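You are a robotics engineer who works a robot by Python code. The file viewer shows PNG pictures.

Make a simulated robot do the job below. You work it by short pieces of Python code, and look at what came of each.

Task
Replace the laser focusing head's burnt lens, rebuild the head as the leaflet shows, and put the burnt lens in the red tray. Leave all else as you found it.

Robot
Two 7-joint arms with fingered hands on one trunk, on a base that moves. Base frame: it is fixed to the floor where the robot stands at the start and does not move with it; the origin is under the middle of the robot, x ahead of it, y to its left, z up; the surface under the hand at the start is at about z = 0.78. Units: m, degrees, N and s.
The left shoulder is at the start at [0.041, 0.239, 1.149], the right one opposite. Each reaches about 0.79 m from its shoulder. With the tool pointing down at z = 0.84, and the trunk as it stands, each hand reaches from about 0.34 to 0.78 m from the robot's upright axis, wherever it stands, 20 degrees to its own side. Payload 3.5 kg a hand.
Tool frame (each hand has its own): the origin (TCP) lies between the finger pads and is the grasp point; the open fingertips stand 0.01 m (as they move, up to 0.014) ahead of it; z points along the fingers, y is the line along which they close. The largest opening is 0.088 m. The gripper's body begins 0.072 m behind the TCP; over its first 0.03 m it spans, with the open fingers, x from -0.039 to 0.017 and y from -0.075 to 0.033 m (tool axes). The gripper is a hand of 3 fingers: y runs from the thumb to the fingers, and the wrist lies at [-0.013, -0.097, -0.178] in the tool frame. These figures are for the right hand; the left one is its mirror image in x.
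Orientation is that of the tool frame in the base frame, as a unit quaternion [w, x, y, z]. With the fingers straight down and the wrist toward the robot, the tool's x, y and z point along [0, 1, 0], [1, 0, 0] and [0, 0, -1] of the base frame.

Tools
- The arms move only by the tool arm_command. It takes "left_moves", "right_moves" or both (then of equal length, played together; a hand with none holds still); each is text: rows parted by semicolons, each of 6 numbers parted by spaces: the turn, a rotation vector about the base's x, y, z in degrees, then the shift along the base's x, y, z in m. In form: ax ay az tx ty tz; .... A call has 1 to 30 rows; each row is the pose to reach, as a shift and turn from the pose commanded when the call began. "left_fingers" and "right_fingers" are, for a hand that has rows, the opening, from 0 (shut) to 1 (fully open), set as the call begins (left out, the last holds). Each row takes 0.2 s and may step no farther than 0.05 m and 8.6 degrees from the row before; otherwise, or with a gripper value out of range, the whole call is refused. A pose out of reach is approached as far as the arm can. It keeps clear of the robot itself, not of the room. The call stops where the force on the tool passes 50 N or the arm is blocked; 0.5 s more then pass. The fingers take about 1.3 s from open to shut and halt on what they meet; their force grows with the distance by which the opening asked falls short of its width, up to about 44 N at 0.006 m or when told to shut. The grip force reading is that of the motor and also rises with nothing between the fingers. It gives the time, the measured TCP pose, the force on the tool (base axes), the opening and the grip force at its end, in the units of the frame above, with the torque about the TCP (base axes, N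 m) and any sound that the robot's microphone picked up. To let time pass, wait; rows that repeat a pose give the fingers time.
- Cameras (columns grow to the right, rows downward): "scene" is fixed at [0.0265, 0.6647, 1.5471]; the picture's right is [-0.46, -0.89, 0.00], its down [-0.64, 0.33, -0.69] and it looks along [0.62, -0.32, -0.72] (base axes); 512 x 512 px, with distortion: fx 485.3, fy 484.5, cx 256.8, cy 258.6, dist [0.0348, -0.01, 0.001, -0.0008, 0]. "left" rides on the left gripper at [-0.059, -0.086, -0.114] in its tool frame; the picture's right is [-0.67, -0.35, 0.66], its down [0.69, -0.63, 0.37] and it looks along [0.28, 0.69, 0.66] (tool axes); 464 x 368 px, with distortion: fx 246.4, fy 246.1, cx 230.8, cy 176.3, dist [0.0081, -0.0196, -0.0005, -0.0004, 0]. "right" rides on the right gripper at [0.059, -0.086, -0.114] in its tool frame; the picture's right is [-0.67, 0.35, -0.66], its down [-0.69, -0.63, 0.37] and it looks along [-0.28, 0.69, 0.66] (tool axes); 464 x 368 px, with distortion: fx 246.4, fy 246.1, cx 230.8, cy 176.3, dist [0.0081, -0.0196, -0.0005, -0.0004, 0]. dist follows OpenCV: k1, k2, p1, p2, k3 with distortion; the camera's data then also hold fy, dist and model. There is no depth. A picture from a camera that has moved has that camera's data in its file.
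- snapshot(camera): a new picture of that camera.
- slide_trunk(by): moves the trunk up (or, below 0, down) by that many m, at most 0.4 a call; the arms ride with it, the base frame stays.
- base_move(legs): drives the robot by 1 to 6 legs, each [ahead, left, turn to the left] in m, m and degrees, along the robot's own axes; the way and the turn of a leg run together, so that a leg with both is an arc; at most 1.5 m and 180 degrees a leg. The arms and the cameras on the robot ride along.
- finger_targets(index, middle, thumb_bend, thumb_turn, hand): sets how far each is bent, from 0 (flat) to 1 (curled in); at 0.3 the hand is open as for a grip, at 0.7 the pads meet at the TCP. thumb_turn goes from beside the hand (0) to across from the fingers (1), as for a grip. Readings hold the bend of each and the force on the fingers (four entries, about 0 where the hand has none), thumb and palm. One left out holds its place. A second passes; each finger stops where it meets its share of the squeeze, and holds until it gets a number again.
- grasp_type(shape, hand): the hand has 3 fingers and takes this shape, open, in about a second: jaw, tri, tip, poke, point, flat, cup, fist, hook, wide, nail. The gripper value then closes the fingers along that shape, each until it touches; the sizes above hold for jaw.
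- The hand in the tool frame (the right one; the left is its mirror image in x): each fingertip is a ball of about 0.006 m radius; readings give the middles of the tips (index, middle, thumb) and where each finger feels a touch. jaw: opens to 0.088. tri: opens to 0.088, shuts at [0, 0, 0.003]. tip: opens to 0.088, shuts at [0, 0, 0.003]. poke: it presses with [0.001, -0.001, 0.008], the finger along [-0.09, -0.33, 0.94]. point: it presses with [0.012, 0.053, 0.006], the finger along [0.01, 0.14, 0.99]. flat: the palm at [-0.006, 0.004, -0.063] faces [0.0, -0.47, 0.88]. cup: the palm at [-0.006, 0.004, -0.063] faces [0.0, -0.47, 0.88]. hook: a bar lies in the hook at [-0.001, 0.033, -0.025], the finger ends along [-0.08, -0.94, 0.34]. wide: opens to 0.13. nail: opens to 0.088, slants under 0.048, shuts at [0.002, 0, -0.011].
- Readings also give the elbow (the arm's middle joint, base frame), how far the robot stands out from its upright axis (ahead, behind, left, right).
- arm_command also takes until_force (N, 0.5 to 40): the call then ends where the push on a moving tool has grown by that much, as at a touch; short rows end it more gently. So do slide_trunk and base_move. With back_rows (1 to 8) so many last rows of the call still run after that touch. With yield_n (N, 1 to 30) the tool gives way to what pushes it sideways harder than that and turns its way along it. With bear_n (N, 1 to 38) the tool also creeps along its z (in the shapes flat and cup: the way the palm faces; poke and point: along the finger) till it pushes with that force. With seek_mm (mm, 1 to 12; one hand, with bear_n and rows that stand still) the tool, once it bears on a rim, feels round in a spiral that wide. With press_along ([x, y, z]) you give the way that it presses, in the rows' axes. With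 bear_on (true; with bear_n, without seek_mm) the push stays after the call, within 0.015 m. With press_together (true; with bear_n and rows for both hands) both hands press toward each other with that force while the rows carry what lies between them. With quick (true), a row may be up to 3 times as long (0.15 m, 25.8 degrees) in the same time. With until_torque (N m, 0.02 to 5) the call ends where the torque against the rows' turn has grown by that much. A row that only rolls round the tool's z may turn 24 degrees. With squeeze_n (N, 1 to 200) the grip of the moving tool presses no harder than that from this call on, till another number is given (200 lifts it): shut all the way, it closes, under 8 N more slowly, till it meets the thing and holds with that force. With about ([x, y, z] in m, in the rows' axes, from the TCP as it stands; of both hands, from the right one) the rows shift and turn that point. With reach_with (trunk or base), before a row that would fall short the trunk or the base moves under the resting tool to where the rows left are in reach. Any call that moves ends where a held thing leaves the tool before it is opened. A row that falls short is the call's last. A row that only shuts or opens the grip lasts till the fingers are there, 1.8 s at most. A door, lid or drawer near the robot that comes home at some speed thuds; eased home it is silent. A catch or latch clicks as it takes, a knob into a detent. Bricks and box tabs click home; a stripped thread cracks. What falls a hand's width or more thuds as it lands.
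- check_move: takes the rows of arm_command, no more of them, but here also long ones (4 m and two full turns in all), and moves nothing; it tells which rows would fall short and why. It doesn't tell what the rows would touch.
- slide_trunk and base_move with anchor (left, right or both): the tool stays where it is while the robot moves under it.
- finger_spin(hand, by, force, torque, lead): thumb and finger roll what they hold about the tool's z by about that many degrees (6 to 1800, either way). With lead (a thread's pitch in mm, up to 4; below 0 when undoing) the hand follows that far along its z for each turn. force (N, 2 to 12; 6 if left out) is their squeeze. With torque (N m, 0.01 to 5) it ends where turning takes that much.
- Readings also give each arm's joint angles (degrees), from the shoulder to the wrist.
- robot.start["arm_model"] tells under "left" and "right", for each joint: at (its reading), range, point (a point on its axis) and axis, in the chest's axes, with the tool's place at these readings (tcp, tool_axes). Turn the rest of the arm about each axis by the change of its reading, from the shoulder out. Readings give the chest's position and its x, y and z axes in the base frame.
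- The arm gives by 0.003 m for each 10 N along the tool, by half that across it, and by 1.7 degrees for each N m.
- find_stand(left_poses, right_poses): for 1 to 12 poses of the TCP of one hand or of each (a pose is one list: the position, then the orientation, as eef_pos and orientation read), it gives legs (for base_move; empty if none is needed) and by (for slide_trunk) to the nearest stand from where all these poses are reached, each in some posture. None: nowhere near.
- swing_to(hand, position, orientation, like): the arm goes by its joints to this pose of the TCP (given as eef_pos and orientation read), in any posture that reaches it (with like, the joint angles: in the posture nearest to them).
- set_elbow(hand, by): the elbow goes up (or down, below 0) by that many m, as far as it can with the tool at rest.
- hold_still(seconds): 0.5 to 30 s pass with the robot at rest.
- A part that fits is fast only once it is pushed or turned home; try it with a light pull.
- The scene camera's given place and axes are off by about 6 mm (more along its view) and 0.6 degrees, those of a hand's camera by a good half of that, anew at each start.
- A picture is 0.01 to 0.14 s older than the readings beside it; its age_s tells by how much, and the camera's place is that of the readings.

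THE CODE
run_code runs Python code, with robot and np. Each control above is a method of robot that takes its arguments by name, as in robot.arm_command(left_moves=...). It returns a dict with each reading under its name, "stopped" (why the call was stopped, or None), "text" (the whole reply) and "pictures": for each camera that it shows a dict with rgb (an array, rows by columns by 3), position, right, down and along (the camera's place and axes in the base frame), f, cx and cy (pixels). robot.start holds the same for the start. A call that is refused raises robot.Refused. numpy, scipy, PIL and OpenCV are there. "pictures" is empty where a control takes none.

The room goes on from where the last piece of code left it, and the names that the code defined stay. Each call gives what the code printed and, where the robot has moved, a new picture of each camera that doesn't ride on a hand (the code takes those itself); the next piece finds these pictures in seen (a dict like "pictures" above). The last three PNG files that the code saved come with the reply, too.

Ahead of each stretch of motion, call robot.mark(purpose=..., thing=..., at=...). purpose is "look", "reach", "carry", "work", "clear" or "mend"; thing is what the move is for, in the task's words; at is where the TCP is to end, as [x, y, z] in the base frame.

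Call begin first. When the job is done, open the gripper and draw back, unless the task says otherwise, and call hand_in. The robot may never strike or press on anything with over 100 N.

Request:
begin()

```text
The code runs in /workdir/runs/start0.
time_s: 0.0
left_eef_pos: [0.2974, 0.4521, 1.0406]
left_orientation: [0.0, 0.707, 0.707, -0.001]
left_ft_force: [0.3, 0.3, -1.0]
left_moment: [0.05, 0.03, -0.02]
left_opening: 0.0879
left_grasp_force: 0.0
left_shape: jaw
left_bend: [0.3, 0.3, 0.3, 0.97]
left_finger forces: [0.0, 0.0, 0.0, 0.1, 0.0, 0.1]
left_fingertips: [[-0.005, 0.0492, 0.0023], [0.0088, 0.0505, 0.0026], [-0.0005, -0.0496, 0.0008]]
left_joint angles: [-36.7, 68.5, 66.0, 134.0, 114.0, -93.8, 45.8]
left_elbow: [-0.0573, 0.5197, 1.1007]
right_eef_pos: [0.4331, 0.0539, 0.9679]
right_orientation: [0.0, 0.707, 0.707, -0.001]
right_ft_force: [0.6, 0.0, 0.0]
right_moment: [0.01, -0.02, 0.0]
right_opening: 0.0877
right_grasp_force: 0.1
right_shape: jaw
right_bend: [0.3, 0.3, 0.3, 0.97]
right_finger forces: [0.0, 0.1, 0.0, 0.0, 0.0, 0.0]
right_fingertips: [[0.0057, 0.0494, 0.0015], [-0.009, 0.05, 0.0031], [0.0, -0.0501, 0.0009]]
right_joint angles: [111.9, 28.6, -91.4, 112.0, -146.4, 97.6, -97.1]
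right_elbow: [0.3662, -0.2294, 1.2461]
trunk travel left (down, up): [-0.225, 0.23]
robot x, y, heading: [0.0008, -0.0039, 0.1]
stands out: [0.496, 0.23, 0.581, 0.305]
chest position: [0.0143, 0.0016, 1.1483]
chest axes: [[0.9899, -0.0003, -0.1417], [0.0, 1.0, -0.0018], [0.1417, 0.0018, 0.9899]]
at 0 s; pictures: scene
```

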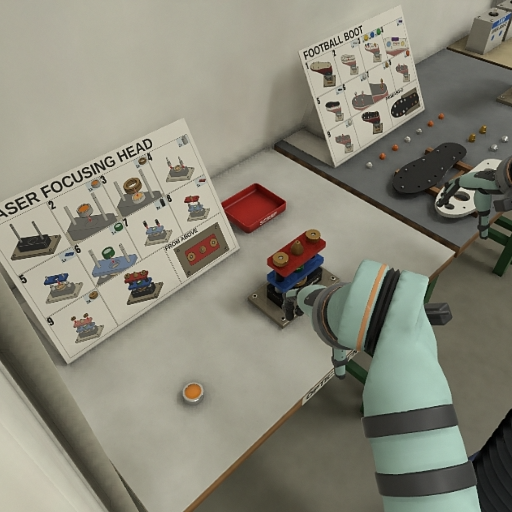

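```python
from PIL import Image
import cv2, os, json
print(robot.start.keys())
def save(p,name,scale=1,crop=None):
    im=Image.fromarray(p['rgb'])
    if crop: im=im.crop(crop)
    if scale!=1: im=im.resize((int(im.width*scale),int(im.height*scale)),Image.LANCZOS)
    im.save(name)
P={}
for c in ['scene','left','right']:
    r=robot.snapshot(camera=c)
    P[c]=r['pictures'][c]
    print(c,{k:v for k,v in P[c].items() if k!='rgb'})
save(P['scene'],'s.png',4,(0,110,256,370))
save(P['left'],'l.png',2)
save(P['right'],'r.png',2)
print(robot.start['arm_model'])
```

```text
dict_keys(['stopped', 'text', 'time_s', 'left_eef_pos', 'left_orientation', 'left_ft_force', 'left_moment', 'left_opening', 'left_grasp_force', 'left_shape', 'left_bend', 'left_finger forces', 'left_fingertips', 'left_joint angles', 'left_elbow', 'right_eef_pos', 'right_orientation', 'right_ft_force', 'right_moment', 'right_opening', 'right_grasp_force', 'right_shape', 'right_bend', 'right_finger forces', 'right_fingertips', 'right_joint angles', 'right_elbow', 'trunk travel left (down, up)', 'robot x, y, heading', 'stands out', 'chest position', 'chest axes', 'pictures', 'arm_model'])
scene {'position': array([0.0265, 0.6647, 1.5471]), 'right': array([-0.4646, -0.8855,  0.    ]), 'down': array([-0.6369,  0.3341, -0.6948]), 'along': array([ 0.6152, -0.3228, -0.7192]), 'f': 485.3, 'cx': 256.8, 'cy': 258.6, 'fy': 484.5, 'dist': array([ 0.0348, -0.01  ,  0.001 , -0.0008,  0.    ]), 'model': 'radial', 'age_s': 0.076}
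left {'position': array([0.2116, 0.394 , 1.154 ]), 'right': array([-0.3478, -0.6697, -0.656 ]), 'down': array([-0.6293,  0.6855, -0.3661]), 'along': array([ 0.695 ,  0.2856, -0.6599]), 'f': 246.4, 'cx': 230.8, 'cy': 176.3, 'fy': 246.1, 'dist': array([ 0.0081, -0.0196, -0.0005, -0.0004,  0.    ]), 'model': 'radial', 'age_s': 0.072}
right {'position': array([0.3455, 0.1144, 1.0812]), 'right': array([ 0.3497, -0.6696,  0.6554]), 'down': array([-0.6302, -0.6856, -0.3643]), 'along': array([ 0.6933, -0.2856, -0.6616]), 'f': 246.4, 'cx': 230.8, 'cy': 176.3, 'fy': 246.1, 'dist': array([ 0.0081, -0.0196, -0.0005, -0.0004,  0.    ]), 'model': 'radial', 'age_s': 0.081}
{'left': {'at': [-36.7, 68.48, 66.04, 134.01, 114.04, -93.84, 45.77], 'range': [[-66.0, 170.0], [-23.0, 147.0], [-147.0, 147.0], [2.0, 144.0], [-164.0, 164.0], [-164.0, 164.0], [-172.0, 172.0]], 'point': [[0.0375, 0.1709, 0.0013], [0.0256, 0.2372, 0.0051], [-0.0081, 0.3179, -0.0172], [-0.0652, 0.5193, -0.0554], [0.0153, 0.5195, -0.0031], [0.1706, 0.4614, 0.0982], [0.2097, 0.4616, 0.0595]], 'axis': [[0.0008, -0.9548, -0.2972], [0.8029, 0.1778, -0.569], [0.3734, -0.894, 0.2475], [0.5451, -0.0045, -0.8384], [-0.7993, 0.2989, -0.5213], [-0.7921, -0.6035, -0.091], [-0.7102, -0.0027, 0.704]], 'slides': [False, False, False, False, False, False, False], 'tcp': [0.292, 0.4494, -0.0639], 'tool_axes': [[0.0001, 1.0, 0.004], [0.9897, -0.0007, 0.1435], [0.1435, 0.0039, -0.9896]]}, 'right': {'at': [111.9, 28.61, -91.37, 111.97, -146.45, 97.56, -97.11], 'range': [[-66.0, 170.0], [-23.0, 147.0], [-147.0, 147.0], [2.0, 144.0], [-164.0, 164.0], [-164.0, 164.0], [-172.0, 172.0]], 'point': [[0.0376, -0.1751, 0.0006], [0.0561, -0.2344, 0.0267], [0.1381, -0.2418, 0.0637], [0.3353, -0.2315, 0.1431], [0.3469, -0.1399, 0.1173], [0.3156, 0.0377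, 0.0446], [0.3546, 0.0378, 0.0058]], 'axis': [[-0.0003, -0.9559, 0.2938], [0.3748, -0.2725, -0.8861], [0.9087, -0.0817, 0.4095], [-0.3703, 0.2953, 0.8807], [-0.1611, 0.9134, -0.3739], [-0.2511, 0.1096, -0.9617], [0.7092, 0.0023, -0.705]], 'slides': [False, False, False, False, False, False, False], 'tcp': [0.4368, 0.0508, -0.1176], 'tool_axes': [[-0.0006, 1.0, 0.0026], [0.9899, 0.0003, 0.1421], [0.1421, 0.0027, -0.9899]]}}
at 0 s; pictures: s.png, l.png, r.png
```

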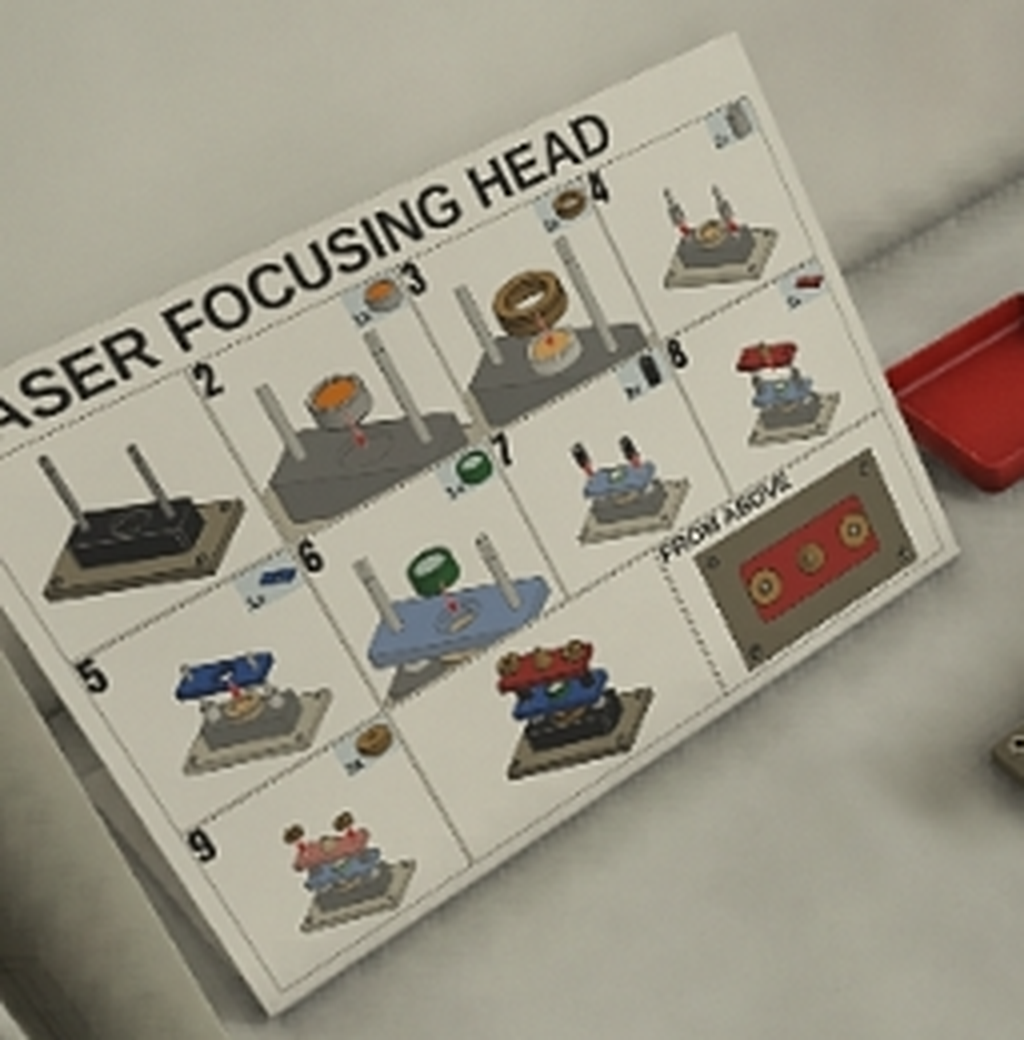

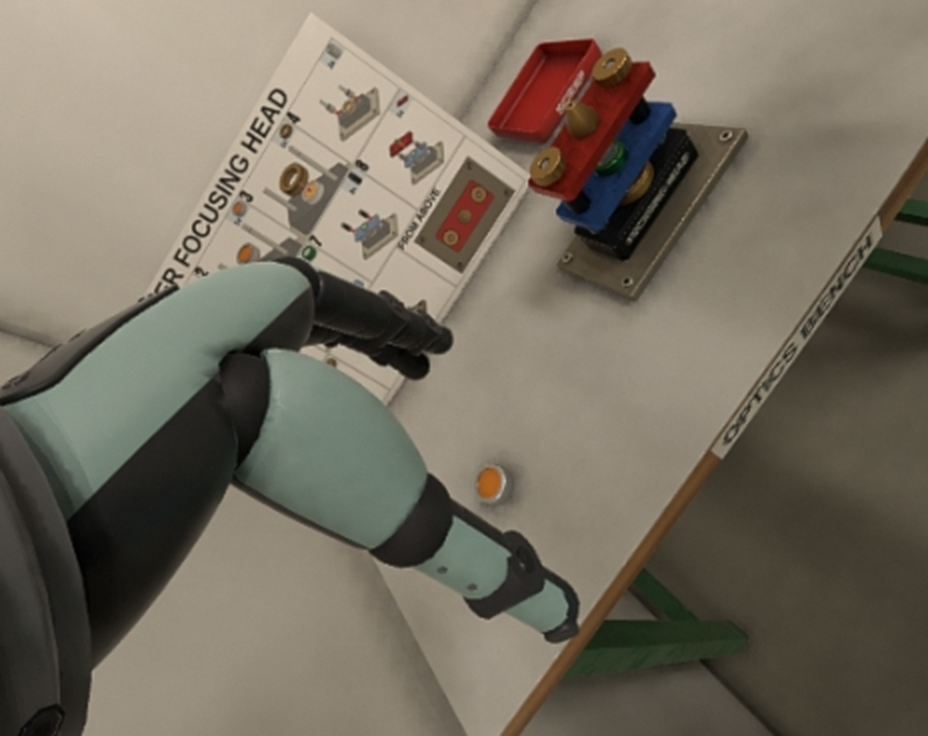

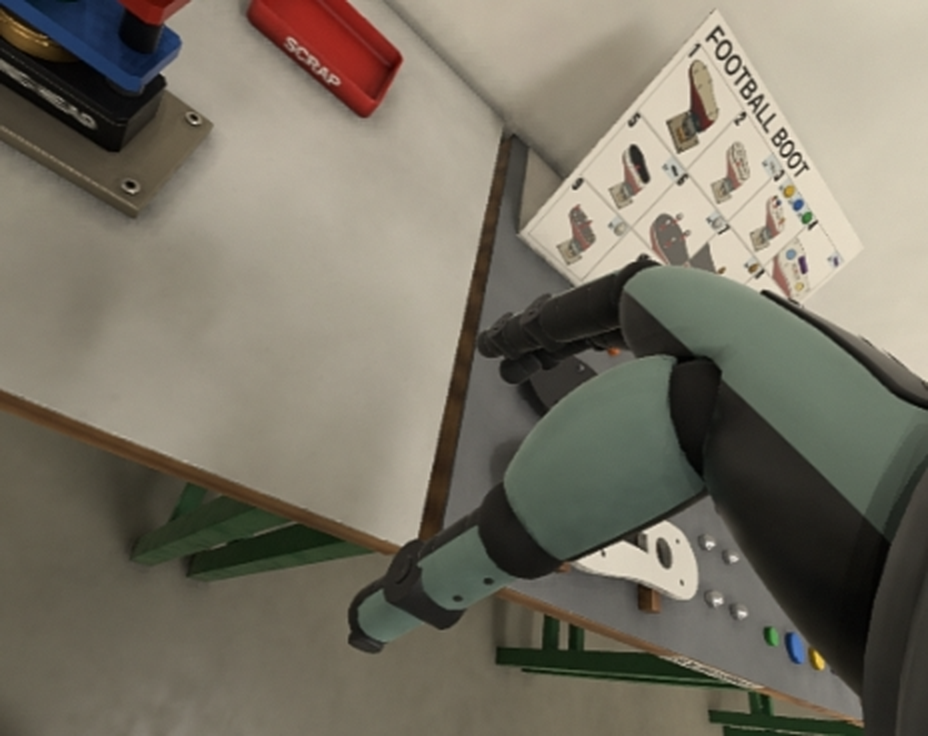

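```python
from scipy.spatial.transform import Rotation as Rot
def snap(c,n=1):
    ims=[]
    for i in range(n):
        p=robot.snapshot(camera=c)['pictures'][c]
        ims.append(p['rgb'].astype(float))
    p=dict(p); p['rgb']=np.clip(np.mean(ims,0),0,255).round().astype(np.uint8)
    return p
def Kof(p): return np.array([[p['f'],0,p['cx']],[0,p['fy'],p['cy']],[0,0,1.]])
def Rof(p):
    M=np.array([p['right'],p['down'],p['along']],float)
    U,_,Vt=np.linalg.svd(M); return U@Vt
def ray(p,u,v):
    x=cv2.undistortPoints(np.array([[[u,v]]],float),Kof(p),np.array(p['dist'],float))[0,0]
    d=Rof(p).T@np.array([x[0],x[1],1]); return np.array(p['position'],float),d/np.linalg.norm(d)
def onz(p,u,v,z):
    o,d=ray(p,u,v); return o+d*(z-o[2])/d[2]
def proj(p,X):
    X=np.atleast_2d(np.array(X,float)); Xc=(X-np.array(p['position']))@Rof(p).T
    uv,_=cv2.projectPoints(Xc,np.zeros(3),np.zeros(3),Kof(p),np.array(p['dist'],float))
    return uv[:,0]
def tri(obs):
    A=np.zeros((3,3));b=np.zeros(3);rs=[]
    for p,u,v in obs:
        o,d=ray(p,u,v);M=np.eye(3)-np.outer(d,d);A+=M;b+=M@o;rs.append((o,M))
    X=np.linalg.solve(A,b)
    return X,[float(np.linalg.norm(M@(X-o))) for o,M in rs]
from PIL import ImageDraw
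def zoom(p,name,box,scale,grid=10,pts=None,gamma=1.0):
    a=p['rgb']
    if gamma!=1: a=(255*(a/255.)**gamma).astype(np.uint8)
    im=Image.fromarray(a).crop(box)
    im=im.resize((im.width*scale,im.height*scale),Image.BICUBIC)
    d=ImageDraw.Draw(im)
    if grid:
        for u in range((box[0]//grid+1)*grid,box[2],grid):
            x=(u-box[0]+.5)*scale; d.line([x,0,x,8],fill=(255,255,0)); d.text((x+2,8),str(u),fill=(255,255,0))
        for v in range((box[1]//grid+1)*grid,box[3],grid):
            y=(v-box[1]+.5)*scale; d.line([0,y,8,y],fill=(255,255,0)); d.text((10,y-5),str(v),fill=(255,255,0))
    if pts is not None:
        for (u,v) in pts:
            x=(u-box[0]+.5)*scale;y=(v-box[1]+.5)*scale
            d.ellipse([x-1.5,y-1.5,x+1.5,y+1.5],fill=(0,255,255))
    im.save(name)
P={c:snap(c,8) for c in ['scene','left','right']}
P0=dict(P)
zoom(P['scene'],'s.png',(240,215,350,335),9,gamma=.7)
zoom(P['left'],'l.png',(255,10,385,160),7,gamma=.7)
zoom(P['right'],'r.png',(0,0,125,125),8,gamma=.7)
np.set_printoptions(precision=4,suppress=True)
```

```text
at 0 s; pictures: s.png, l.png, r.png
```

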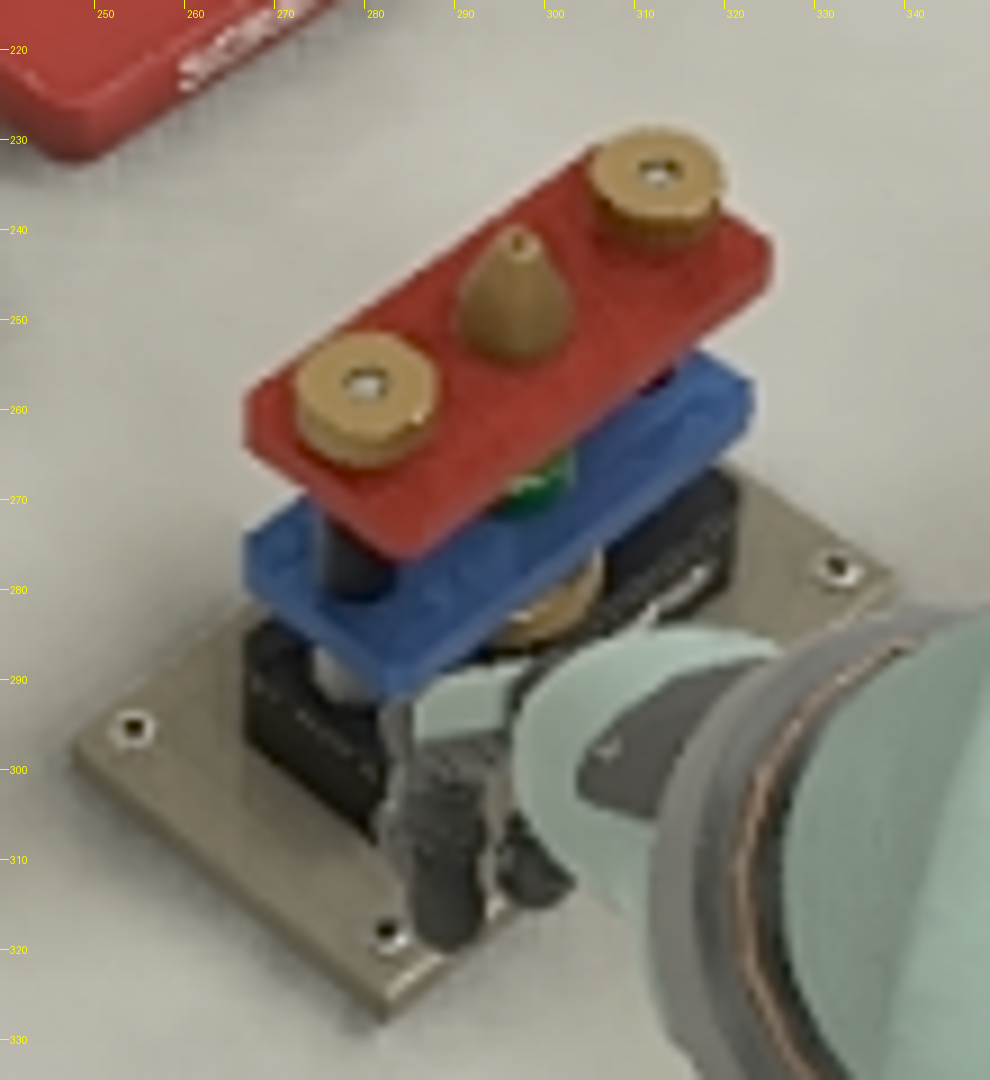

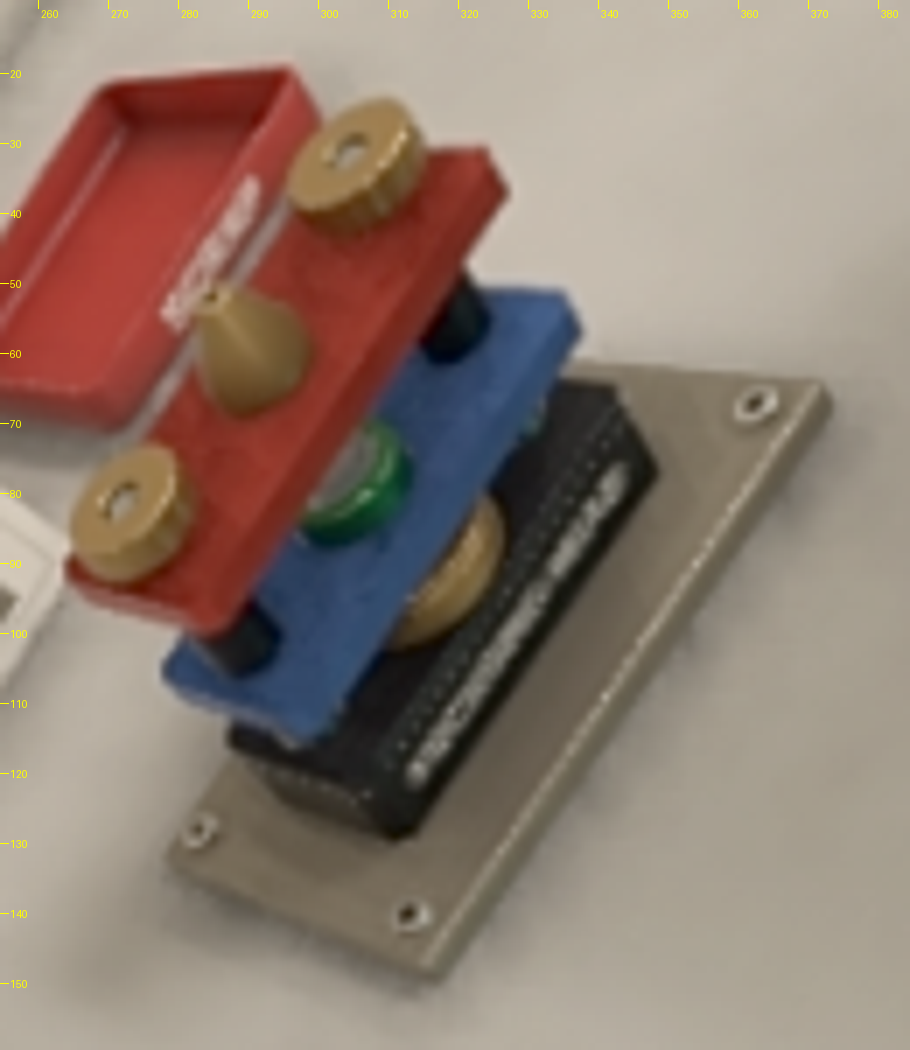

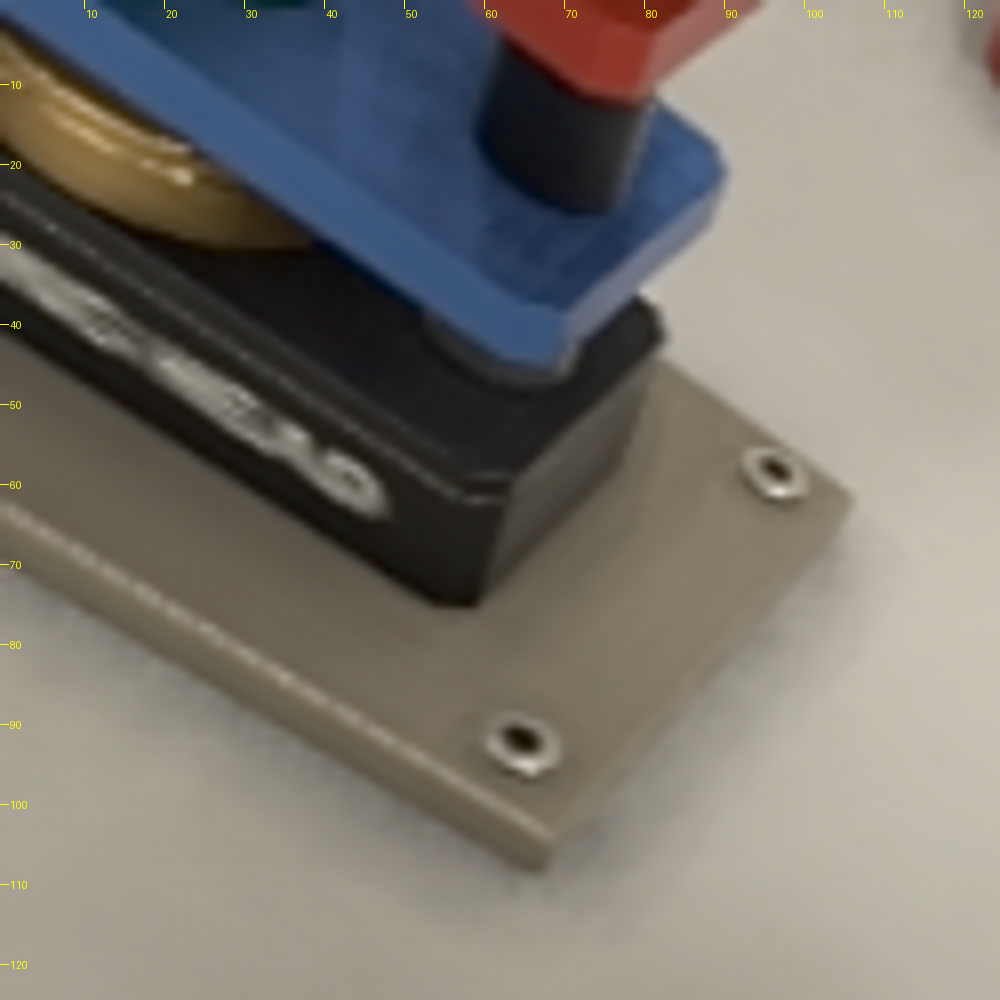

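```python
S,L,R=P['scene'],P['left'],P['right']
for n,o in dict(nutA=[(S,280.2,257.0),(L,271.9,81.3)],nutB=[(S,312.6,233.5),(L,304.6,31.0)],noz=[(S,297,241.3),(L,284.7,52)],
  sFL=[(S,254.3,295.3),(L,282.8,128)],sNL=[(S,282.4,318),(L,312.9,140)],sNR=[(S,332.5,277.4),(L,362.3,67)],sNR2=[(R,64.7,91.8),(L,362.3,67)],sNR3=[(S,332.5,277.4),(R,64.7,91.8)],
  lens=[(S,192.5,391.5),(L,244.5,242)]).items():
    print(n,tri(o))
print(onz(R,96.4,58.1,.79),onz(R,64.7,91.8,.79))
# rectify leaflet
def rect(p,quad,size,name):
    H=cv2.getPerspectiveTransform(np.float32(quad),np.float32([[0,0],[size[0],0],[size[0],size[1]],[0,size[1]]]))
    Image.fromarray(cv2.warpPerspective(p['rgb'],H,size,flags=cv2.INTER_CUBIC)).save(name)
rect(S,[[-28,212],[184,118],[240,248],[68,364]],(1400,1000),'leaf.png')
zoom(S,'s.png',(170,370,220,420),14)
zoom(L,'l.png',(220,215,270,265),14)
```

```text
nutA (array([0.5293, 0.3574, 0.9335]), [0.006701799757336464, 0.006701799757336545])
nutB (array([0.5602, 0.2729, 0.9277]), [0.007620645156348934, 0.007620645156348827])
noz (array([0.5445, 0.3159, 0.9401]), [0.007239487760099879, 0.007239487760099613])
sFL (array([0.5498, 0.3961, 0.8304]), [0.004989504950276479, 0.004989504950276522])
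sNL (array([0.4737, 0.3777, 0.8385]), [0.004125128594465114, 0.004125128594465036])
sNR (array([0.5109, 0.2479, 0.8404]), [0.007310639621982432, 0.007310639621982148])
sNR2 (array([0.546 , 0.2335, 0.7925]), [0.001425242647838803, 0.0014252426478389107])
sNR3 (array([0.5331, 0.225 , 0.8132]), [0.002503933483518185, 0.0025039334835179066])
lens (array([0.4247, 0.5737, 0.8236]), [0.0016025010596636957, 0.001602501059663571])
[0.6233 0.2554 0.79  ] [0.546  0.2339 0.79  ]
at 0 s; pictures: leaf.png, s.png, l.png
```

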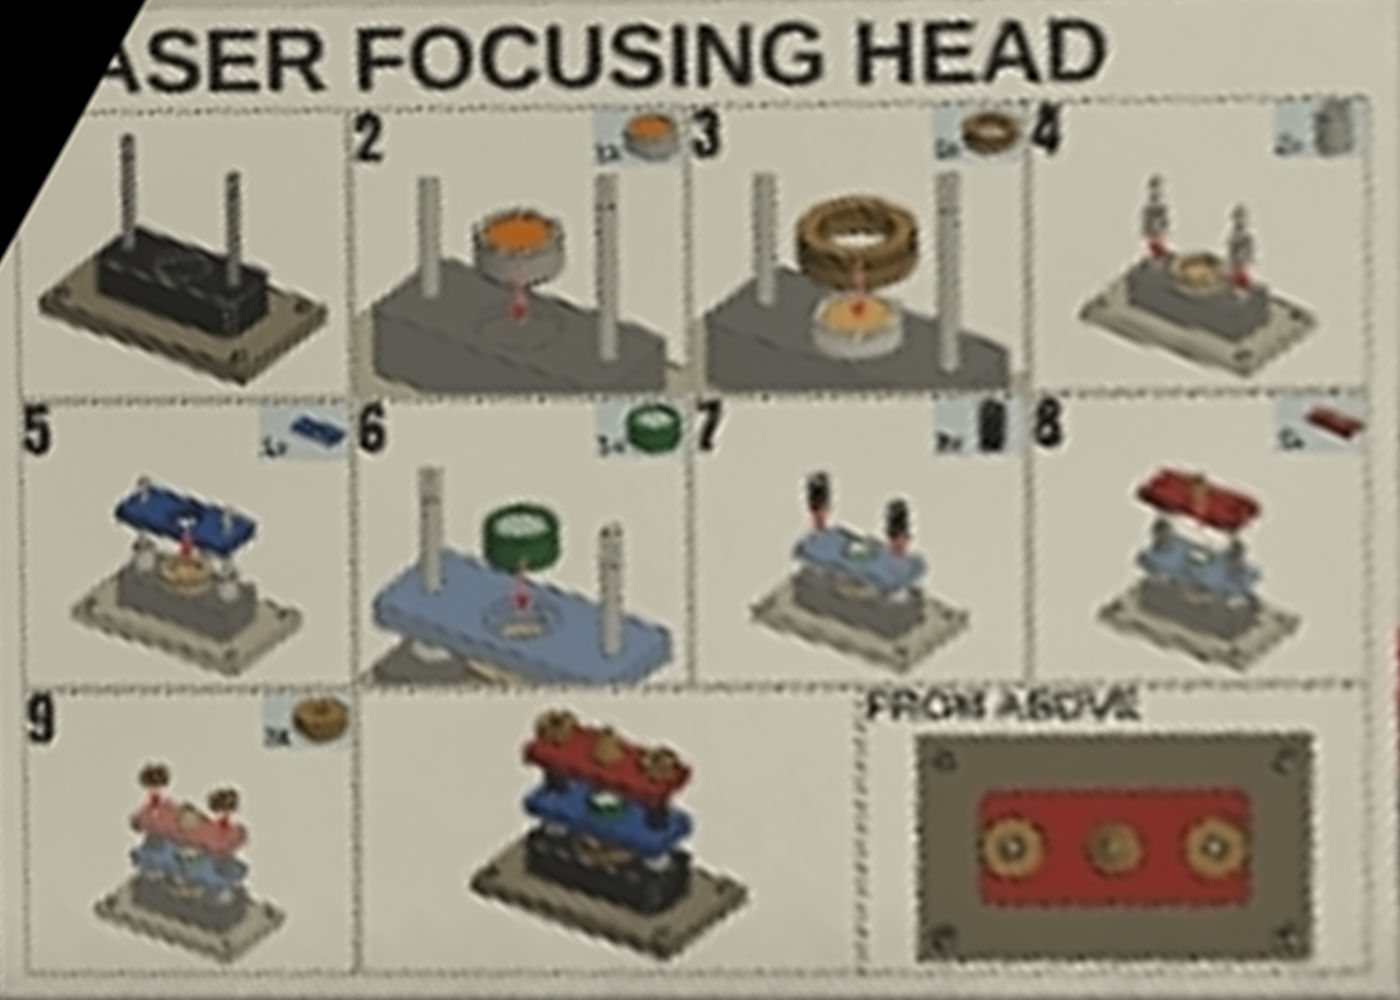

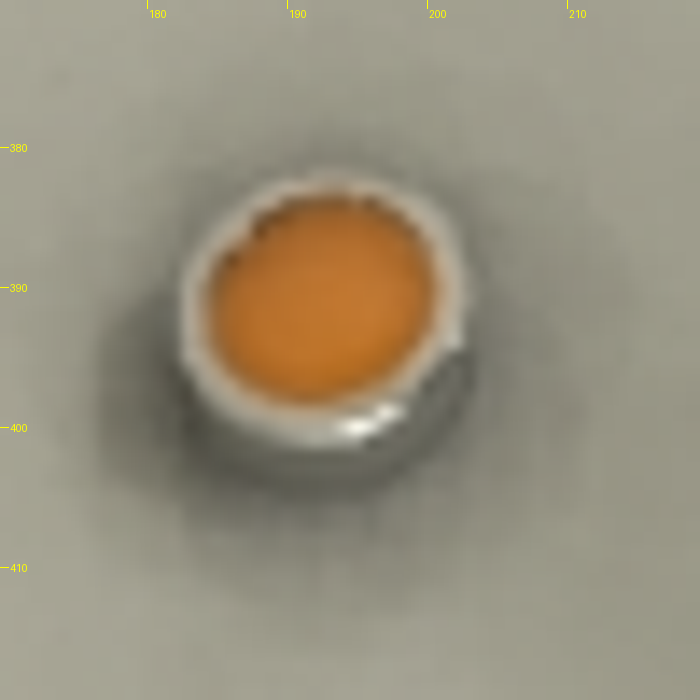

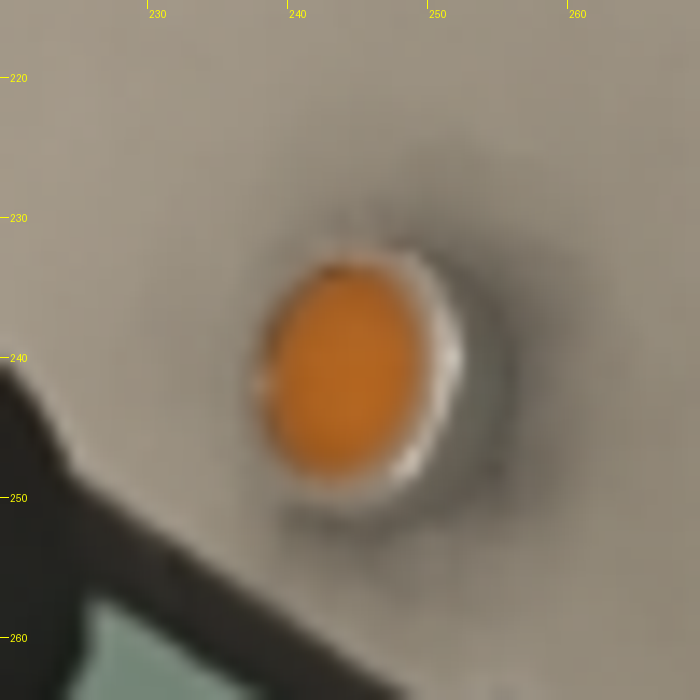

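```python
from scipy.optimize import least_squares
def adj(p,d):
    q=dict(p); Rm=Rof(p); dR=Rot.from_rotvec(d[3:6]).as_matrix()
    Rn=dR@Rm
    q['right'],q['down'],q['along']=Rn; q['position']=np.array(p['position'])+Rm.T@d[:3]
    return q
def headpts(m):
    cx,cy,th,zb,a,b,s,zn,zz=m
    e1=np.array([-np.sin(th),np.cos(th),0]); e2=np.array([np.cos(th),np.sin(th),0]); c=np.array([cx,cy,0]); Z=np.array([0,0,1.])
    return dict(sFL=c+a*e1+b*e2+zb*Z,sNL=c+a*e1-b*e2+zb*Z,sNR=c-a*e1-b*e2+zb*Z,sFR=c-a*e1+b*e2+zb*Z,nutA=c+s*e1+zn*Z,nutB=c-s*e1+zn*Z,noz=c+zz*Z)
obs=[('S','nutA',280.2,257.0),('L','nutA',271.9,81.3),('S','nutB',312.6,233.5),('L','nutB',304.6,31.0),('S','noz',297,241.3),('L','noz',284.7,52),
('S','sFL',254.3,295.3),('L','sFL',282.8,128),('S','sNL',282.4,318),('L','sNL',312.9,140),('S','sNR',332.5,277.4),('L','sNR',362.3,67),('R','sNR',64.7,91.8),('R','sFR',96.4,58.1),
('S','lens',192.4,391),('L','lens',243.8,241)]
def res(x):
    pts=headpts(x[:9]); pts['lens']=x[9:12]
    cams=dict(S=adj(S,x[12:18]),L=adj(L,x[18:24]),R=adj(R,x[24:30]))
    r=[]
    for c,n,u,v in obs: r+=list((proj(cams[c],pts[n])[0]-[u,v])/.4)
    r+=list(x[12:15]/[.005,.005,.009])+list(x[15:18]/.008)+list(x[18:21]/.003)+list(x[21:24]/.005)+list(x[24:27]/.003)+list(x[27:30]/.005)
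    r.append((x[11]-x[3]-.003)/.004)
    return np.array(r)
x0=np.r_[.57,.31,.27,.79,.07,.04,.047,.89,.9,.43,.57,.79,np.zeros(18)]
f=least_squares(res,x0); print(f.x[:12],f.x[12:].reshape(3,6),f.cost); print(np.degrees(f.x[2])); 
for k,v in headpts(f.x[:9]).items(): print(k,v)
Sa=adj(S,f.x[12:18])
for n,(u,v) in dict(tableNL=(186,511),tableNR=(455,255),tableFR=(274,148),trayA=(247,232),trayB=(286,208),trayC=(257,187),trayD=(221,208),leafBL=(68,364),leafBR=(240,248),tl=(68,375),tl2=(140,505)).items(): print(n,onz(Sa,u,v,.782))
```

```text
[0.5585 0.3135 0.2792 0.798  0.0737 0.0389 0.0442 0.9147 0.9243 0.4393
 0.5832 0.8002] [[-0.0041  0.0029  0.001   0.0052  0.0067 -0.0087]
 [ 0.0014 -0.0014 -0.0018 -0.0009 -0.0027 -0.0002]
 [-0.0002 -0.001   0.0003 -0.002   0.0009  0.001 ]] 3.4496527432088815
15.994899181554374
sFL [0.5756 0.3951 0.798 ]
sNL [0.5008 0.3737 0.798 ]
sNR [0.5414 0.232  0.798 ]
sFR [0.6162 0.2534 0.798 ]
nutA [0.5463 0.356  0.9147]
nutB [0.5707 0.2711 0.9147]
noz [0.5585 0.3135 0.9243]
tableNL [0.278  0.6615 0.782 ]
tableNR [ 0.4816 -0.0463  0.782 ]
tableFR [1.0294 0.0964 0.782 ]
trayA [0.7614 0.317  0.782 ]
trayB [0.792  0.1958 0.782 ]
trayC [0.8977 0.2192 0.782 ]
trayD [0.8669 0.3338 0.782 ]
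leafBL [0.605  0.7573 0.782 ]
leafBR [0.7225 0.3542 0.782 ]
tl [0.5825 0.7623 0.782 ]
tl2 [0.3172 0.7175 0.782 ]
at 0 s; pictures: none, as the robot has not moved
```

```python
def topview(p,name,z=.785,xr=(.25,1.0),yr=(-.1,.8),res=.001,marks=[]):
    xs=np.arange(xr[1],xr[0],-res); ys=np.arange(yr[1],yr[0],-res)
    X,Y=np.meshgrid(xs,ys,indexing='ij')
    uv=proj(p,np.c_[X.ravel(),Y.ravel(),np.full(X.size,z)]).reshape(X.shape+(2,)).astype(np.float32)
    im=Image.fromarray(cv2.remap(p['rgb'],uv[...,0],uv[...,1],cv2.INTER_CUBIC)); d=ImageDraw.Draw(im)
    st=.1 if res>.0006 else (.05 if res>.0003 else .01)
    for x in np.arange(np.ceil(xr[0]/st)*st,xr[1],st):
        r=(xr[1]-x)/res; d.line([0,r,12,r],fill=(255,255,0)); d.text((14,r-5),'%.2f'%x,fill=(255,255,0))
        for y in np.arange(np.ceil(yr[0]/st)*st,yr[1],st):
            c=(yr[1]-y)/res; d.ellipse([c-1,r-1,c+1,r+1],fill=(255,255,0))
    for y in np.arange(np.ceil(yr[0]/st)*st,yr[1],st):
        c=(yr[1]-y)/res; d.line([c,0,c,12],fill=(255,255,0)); d.text((c+2,12),'%.2f'%y,fill=(255,255,0))
    for (x,y) in marks:
        r=(xr[1]-x)/res;c=(yr[1]-y)/res; d.ellipse([c-3,r-3,c+3,r+3],outline=(0,255,255))
    im.save(name)
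topview(Sa,'top.png')
def Rdown(yaw): return Rot.from_euler('z',yaw,degrees=True)*Rot.from_matrix(np.array([[0,1,0],[1,0,0],[0,0,-1.]]).T)
def quat(Rr):
    q=Rr.as_quat(); return [q[3],q[0],q[1],q[2]]
def fromq(q): return Rot.from_quat([q[1],q[2],q[3],q[0]])
q16=quat(Rdown(16))
for h,ps in dict(left=[[.546,.356,.91],[.57,.271,.91],[.5585,.3135,.82],[.44,.583,.79],[.56,.5,.79],[.82,.27,.82],[.6,.14,.79],[.45,.35,.79]],right=[[.546,.356,.91],[.57,.271,.91],[.5585,.3135,.82],[.82,.27,.82],[.6,.14,.79]]).items():
    for p in ps:
        try:
            r=robot.find_stand(**{h+'_poses':[p+q16]}); print(h,p,r['text'][:200])
        except Exception as e: print(h,p,e)
```

```text
left [0.546, 0.356, 0.91] legs: []
by: 0.0
left [0.57, 0.271, 0.91] legs: []
by: 0.0
left [0.5585, 0.3135, 0.82] legs: []
by: 0.0
left [0.44, 0.583, 0.79] legs: []
by: -0.1
left [0.56, 0.5, 0.79] legs: []
by: -0.1
left [0.82, 0.27, 0.82] legs: [[0.15, 0.0, 0.0]]
by: -0.2
left [0.6, 0.14, 0.79] legs: []
by: -0.1
left [0.45, 0.35, 0.79] legs: []
by: 0.0
right [0.546, 0.356, 0.91] legs: [[0.15, 0.15, 0.0]]
by: 0.0
right [0.57, 0.271, 0.91] legs: [[0.075, 0.15, 0.0]]
by: 0.0
right [0.5585, 0.3135, 0.82] legs: [[0.15, 0.15, 0.0]]
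by: 0.0
right [0.82, 0.27, 0.82] legs: [[0.225, 0.225, 0.0]]
by: -0.1
right [0.6, 0.14, 0.79] legs: [[0.075, 0.0, 0.0]]
by: -0.1
at 0 s; pictures: scene, top.png
```

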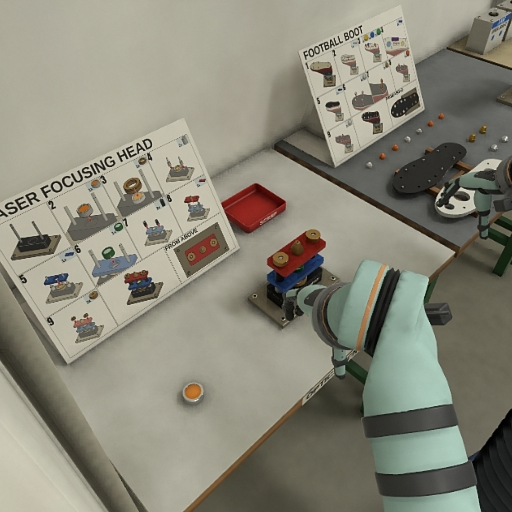

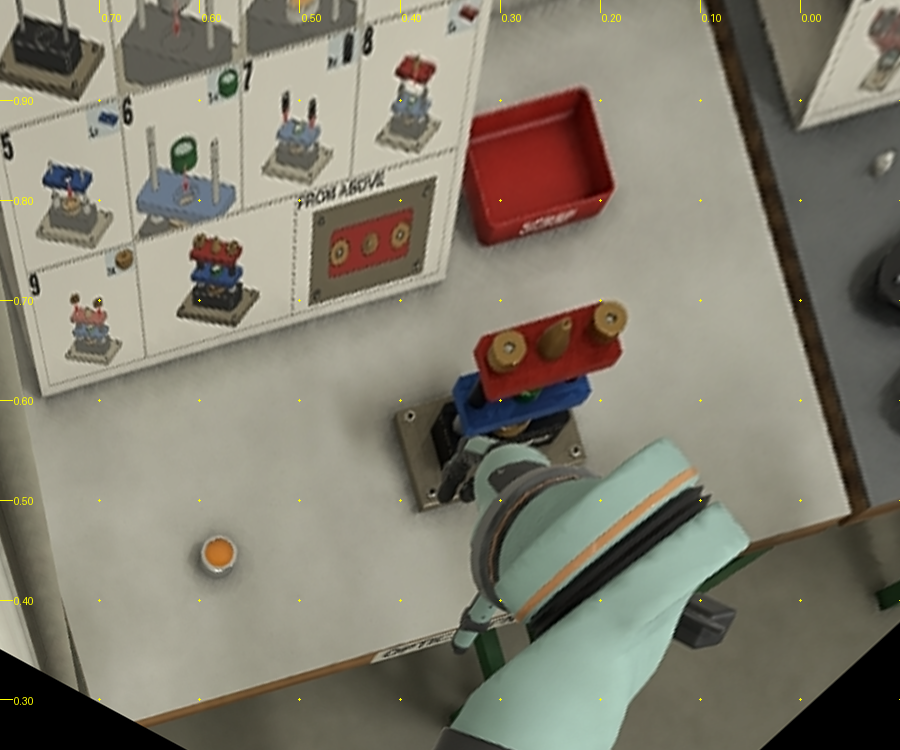

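```python
C=np.array([.5585,.3135,0]); TH=16.
def H(a,b,z):
    t=np.radians(TH); return np.array([C[0]-a*np.sin(t)+b*np.cos(t),C[1]+a*np.cos(t)+b*np.sin(t),z])
ps=[H(.045,0,.96),H(-.045,0,.96),H(0,0,.82),H(.292,-.04,.79),H(.18,.06,.79),H(.18,-.04,.79),H(.1,-.11,.79),H(-.05,-.11,.79),H(-.14,-.03,.79),np.array([.805,.255,.80])]
print(np.array(ps))
r=robot.find_stand(left_poses=[list(p)+q16 for p in ps]); print(r['text'])
r=robot.find_stand(left_poses=[list(p)+q16 for p in ps[:-1]]); print(r['text'])
for tilt in (15,25,35):
    Rt=Rot.from_euler('y',-tilt,degrees=True)*Rdown(0)
    r=robot.find_stand(left_poses=[[.805,.255,.80]+quat(Rt)]); print(tilt,Rt.as_matrix()[:,2],r['text'])
    r=robot.find_stand(left_poses=[list(p)+q16 for p in ps[:-1]]+[[.805,.255,.80]+quat(Rt)]); print(tilt,r['text'])
```

```text
[[0.5461 0.3568 0.96  ]
 [0.5709 0.2702 0.96  ]
 [0.5585 0.3135 0.82  ]
 [0.4396 0.5832 0.79  ]
 [0.5666 0.5031 0.79  ]
 [0.4704 0.4755 0.79  ]
 [0.4252 0.3793 0.79  ]
 [0.4665 0.2351 0.79  ]
 [0.5683 0.1707 0.79  ]
 [0.805  0.255  0.8   ]]
legs: [[0.15, 0.0, 0.0]]
by: 0.0
legs: []
by: -0.1
15 [ 0.2588  0.     -0.9659] legs: [[0.075, 0.0, 0.0]]
by: -0.2
15 legs: []
by: -0.2
25 [ 0.4226  0.     -0.9063] legs: [[0.075, 0.0, 0.0]]
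by: -0.2
25 legs: []
by: -0.2
35 [ 0.5736  0.     -0.8192] legs: [[0.075, 0.0, 0.0]]
by: -0.2
35 legs: []
by: -0.2
at 0 s; pictures: scene
```

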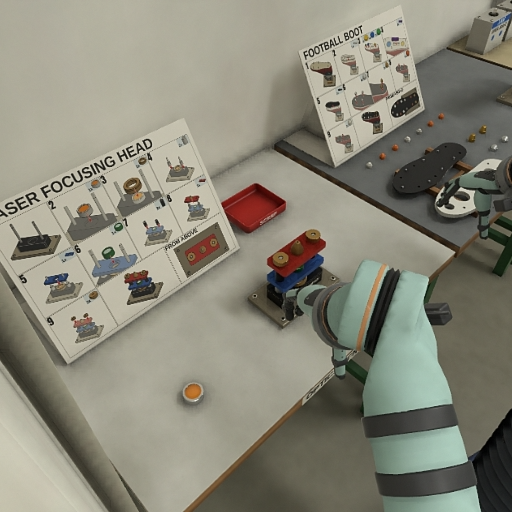

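```python
st=robot.start
p0=np.array(st['left_eef_pos']); R0=fromq(st['left_orientation'])
def rowtxt(rows): return '; '.join(' '.join('%.5f'%v for v in r) for r in rows)
def chk(plist,Rl,dx=0,p0=p0,R0=R0):
    rows=[np.r_[(Rr*R0.inv()).as_rotvec(degrees=True),np.array(p)-[dx,0,0]-p0] for p,Rr in zip(plist,Rl)]
    return robot.check_move(left_moves=rowtxt(rows))['text']
for dx in (.08,.10,.12,.15):
    print('dx',dx)
    pl=[H(.045,0,.96),H(-.045,0,.96),H(0,0,.82),H(.292,-.04,.79),H(.18,.06,.79),H(.18,-.04,.79),H(.1,-.11,.79)]
    print(chk(pl,[Rdown(16)]*len(pl),dx))
    for tilt in (0,15,30):
        print(tilt,chk([H(0,0,.95),[.80,.26,.86],[.80,.26,.80]],[Rdown(16)]+[Rot.from_euler('y',-tilt,degrees=True)*Rdown(0)]*2,dx))
```

```text
dx 0.08
every row is in reach
left fingertips at the last pose, as now bent (base frame): [[0.392, 0.388, 0.789], [0.389, 0.402, 0.788], [0.295, 0.366, 0.79]]
0 every row is in reach
left fingertips at the last pose, as now bent (base frame): [[0.767, 0.255, 0.799], [0.768, 0.269, 0.798], [0.668, 0.26, 0.8]]
15 every row is in reach
left fingertips at the last pose, as now bent (base frame): [[0.766, 0.255, 0.812], [0.767, 0.269, 0.811], [0.67, 0.26, 0.787]]
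30 every row is in reach
left fingertips at the last pose, as now bent (base frame): [[0.761, 0.255, 0.824], [0.763, 0.269, 0.824], [0.675, 0.26, 0.775]]
dx 0.1
every row is in reach
left fingertips at the last pose, as now bent (base frame): [[0.372, 0.388, 0.789], [0.369, 0.402, 0.788], [0.275, 0.366, 0.79]]
0 every row is in reach
left fingertips at the last pose, as now bent (base frame): [[0.747, 0.255, 0.799], [0.748, 0.269, 0.798], [0.648, 0.26, 0.8]]
15 every row is in reach
left fingertips at the last pose, as now bent (base frame): [[0.746, 0.255, 0.812], [0.747, 0.269, 0.811], [0.65, 0.26, 0.787]]
30 every row is in reach
left fingertips at the last pose, as now bent (base frame): [[0.741, 0.255, 0.824], [0.743, 0.269, 0.824], [0.655, 0.26, 0.775]]
dx 0.12
every row is in reach
left fingertips at the last pose, as now bent (base frame): [[0.352, 0.388, 0.789], [0.349, 0.402, 0.788], [0.255, 0.366, 0.79]]
0 every row is in reach
left fingertips at the last pose, as now bent (base frame): [[0.727, 0.255, 0.799], [0.728, 0.269, 0.798], [0.628, 0.26, 0.8]]
15 every row is in reach
left fingertips at the last pose, as now bent (base frame): [[0.726, 0.255, 0.812], [0.727, 0.269, 0.811], [0.63, 0.26, 0.787]]
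30 every row is in reach
left fingertips at the last pose, as now bent (base frame): [[0.721, 0.255, 0.824], [0.723, 0.269, 0.824], [0.635, 0.26, 0.775]]
dx 0.15
every row is in reach
left fingertips at the last pose, as now bent (base frame): [[0.322, 0.388, 0.789], [0.319, 0.402, 0.788], [0.225, 0.366, 0.79]]
0 every row is in reach
left fingertips at the last pose, as now bent (base frame): [[0.697, 0.255, 0.799], [0.698, 0.269, 0.798], [0.598, 0.26, 0.8]]
15 every row is in reach
left fingertips at the last pose, as now bent (base frame): [[0.696, 0.255, 0.812], [0.697, 0.269, 0.811], [0.6, 0.26, 0.787]]
30 every row is in reach
left fingertips at the last pose, as now bent (base frame): [[0.691, 0.255, 0.824], [0.693, 0.269, 0.824], [0.605, 0.26, 0.775]]
at 0 s; pictures: scene
```

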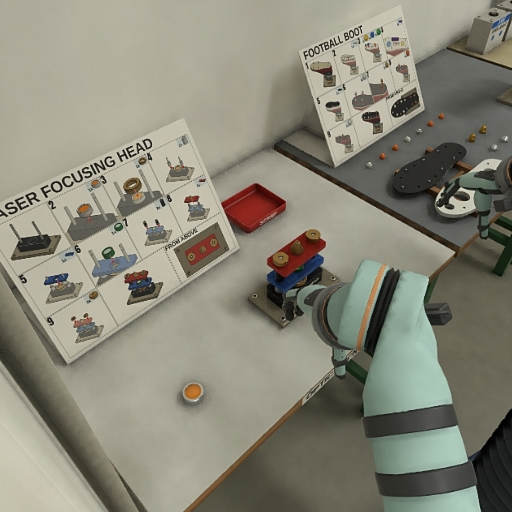

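```python
LOG=[]; PICS={}
def show(r,extra=()):
    print('t=%.1f'%r['time_s'],'stop:',r['stopped'],'pos',np.array(r['left_eef_pos']),'rot err',(fromq(r['left_orientation'])*Rdown(TH).inv()).as_rotvec(degrees=True).round(2),'F',r['left_ft_force'],'M',r['left_moment'],'open',r['left_opening'],'grip',r['left_grasp_force'])
    print('   tips',r['left_fingertips'],'ff',r['left_finger forces'])
    known=('time_s','left_','right_','trunk travel','robot x','stands out','chest')
    for ln in r['text'].split('\n'):
        if ln and not ln.startswith(known) or any(ln.startswith(e) for e in extra): print('   |',ln)
def pic(name,n=4,cams=('left',)):
    for c in cams:
        p=snap(c,n); p['tcp']=np.array(cur[c+'_eef_pos']) if c!='scene' else None
        p['R']=fromq(cur[c+'_orientation']) if c!='scene' else None
        p['tips']=np.array(cur[c+'_fingertips']) if c!='scene' else None
        PICS[name+('' if c=='left' else '_'+c)]=p
    return PICS.get(name)
cur=robot.start
for c in ('left','right'):
    p=dict(P0[c]); p['tcp']=np.array(cur[c+'_eef_pos']); p['R']=fromq(cur[c+'_orientation']); p['tips']=np.array(cur[c+'_fingertips']); PICS['start'+('' if c=='left' else '_right')]=p
robot.mark(purpose='reach',thing='laser focusing head',at=[0.397,0.452,1.04])
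cur=robot.base_move(legs=[[0.10,0,0]])
print(cur['text'])
pic('b',6,('left','right','scene'))
save(PICS['b'],'l.png',2); save(PICS['b_right'],'r.png',2)
```

```text
time_s: 1.8
left_eef_pos: [0.399, 0.4527, 1.0401]
left_orientation: [0.0, 0.707, 0.707, -0.001]
left_ft_force: [0.0, 0.4, -0.2]
left_moment: [0.03, 0.0, -0.01]
left_opening: 0.0879
left_grasp_force: 0.0
left_shape: jaw
left_bend: [0.3, 0.3, 0.3, 0.97]
left_finger forces: [0.0, 0.1, 0.1, 0.1, 0.0, 0.0]
left_fingertips: [[-0.005, 0.0492, 0.0023], [0.0088, 0.0505, 0.0026], [-0.0005, -0.0496, 0.0008]]
left_joint angles: [-36.8, 68.4, 66.2, 134.0, 114.2, -93.9, 45.7]
left_elbow: [0.0414, 0.5238, 1.1022]
right_eef_pos: [0.5338, 0.0541, 0.9683]
right_orientation: [0.0, 0.707, 0.707, -0.001]
right_ft_force: [-1.1, 0.4, 0.1]
right_moment: [-0.01, 0.0, 0.01]
right_opening: 0.0878
right_grasp_force: 0.0
right_shape: jaw
right_bend: [0.3, 0.3, 0.3, 0.97]
right_finger forces: [0.1, 0.1, 0.0, 0.0, 0.0, 0.1]
right_fingertips: [[0.0057, 0.0494, 0.0015], [-0.009, 0.05, 0.0031], [0.0, -0.0501, 0.0009]]
right_joint angles: [112.0, 28.6, -91.4, 112.0, -146.4, 97.7, -97.1]
right_elbow: [0.4673, -0.2277, 1.2418]
trunk travel left (down, up): [-0.225, 0.23]
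robot x, y, heading: [0.0984, 0.0037, 0.2]
stands out: [0.496, 0.23, 0.581, 0.305]
chest position: [0.1169, 0.0022, 1.1485]
chest axes: [[0.9898, -0.0002, -0.1422], [0.0, 1.0, -0.0018], [0.1422, 0.0017, 0.9898]]
at 2 s; pictures: scene, l.png, r.png
```

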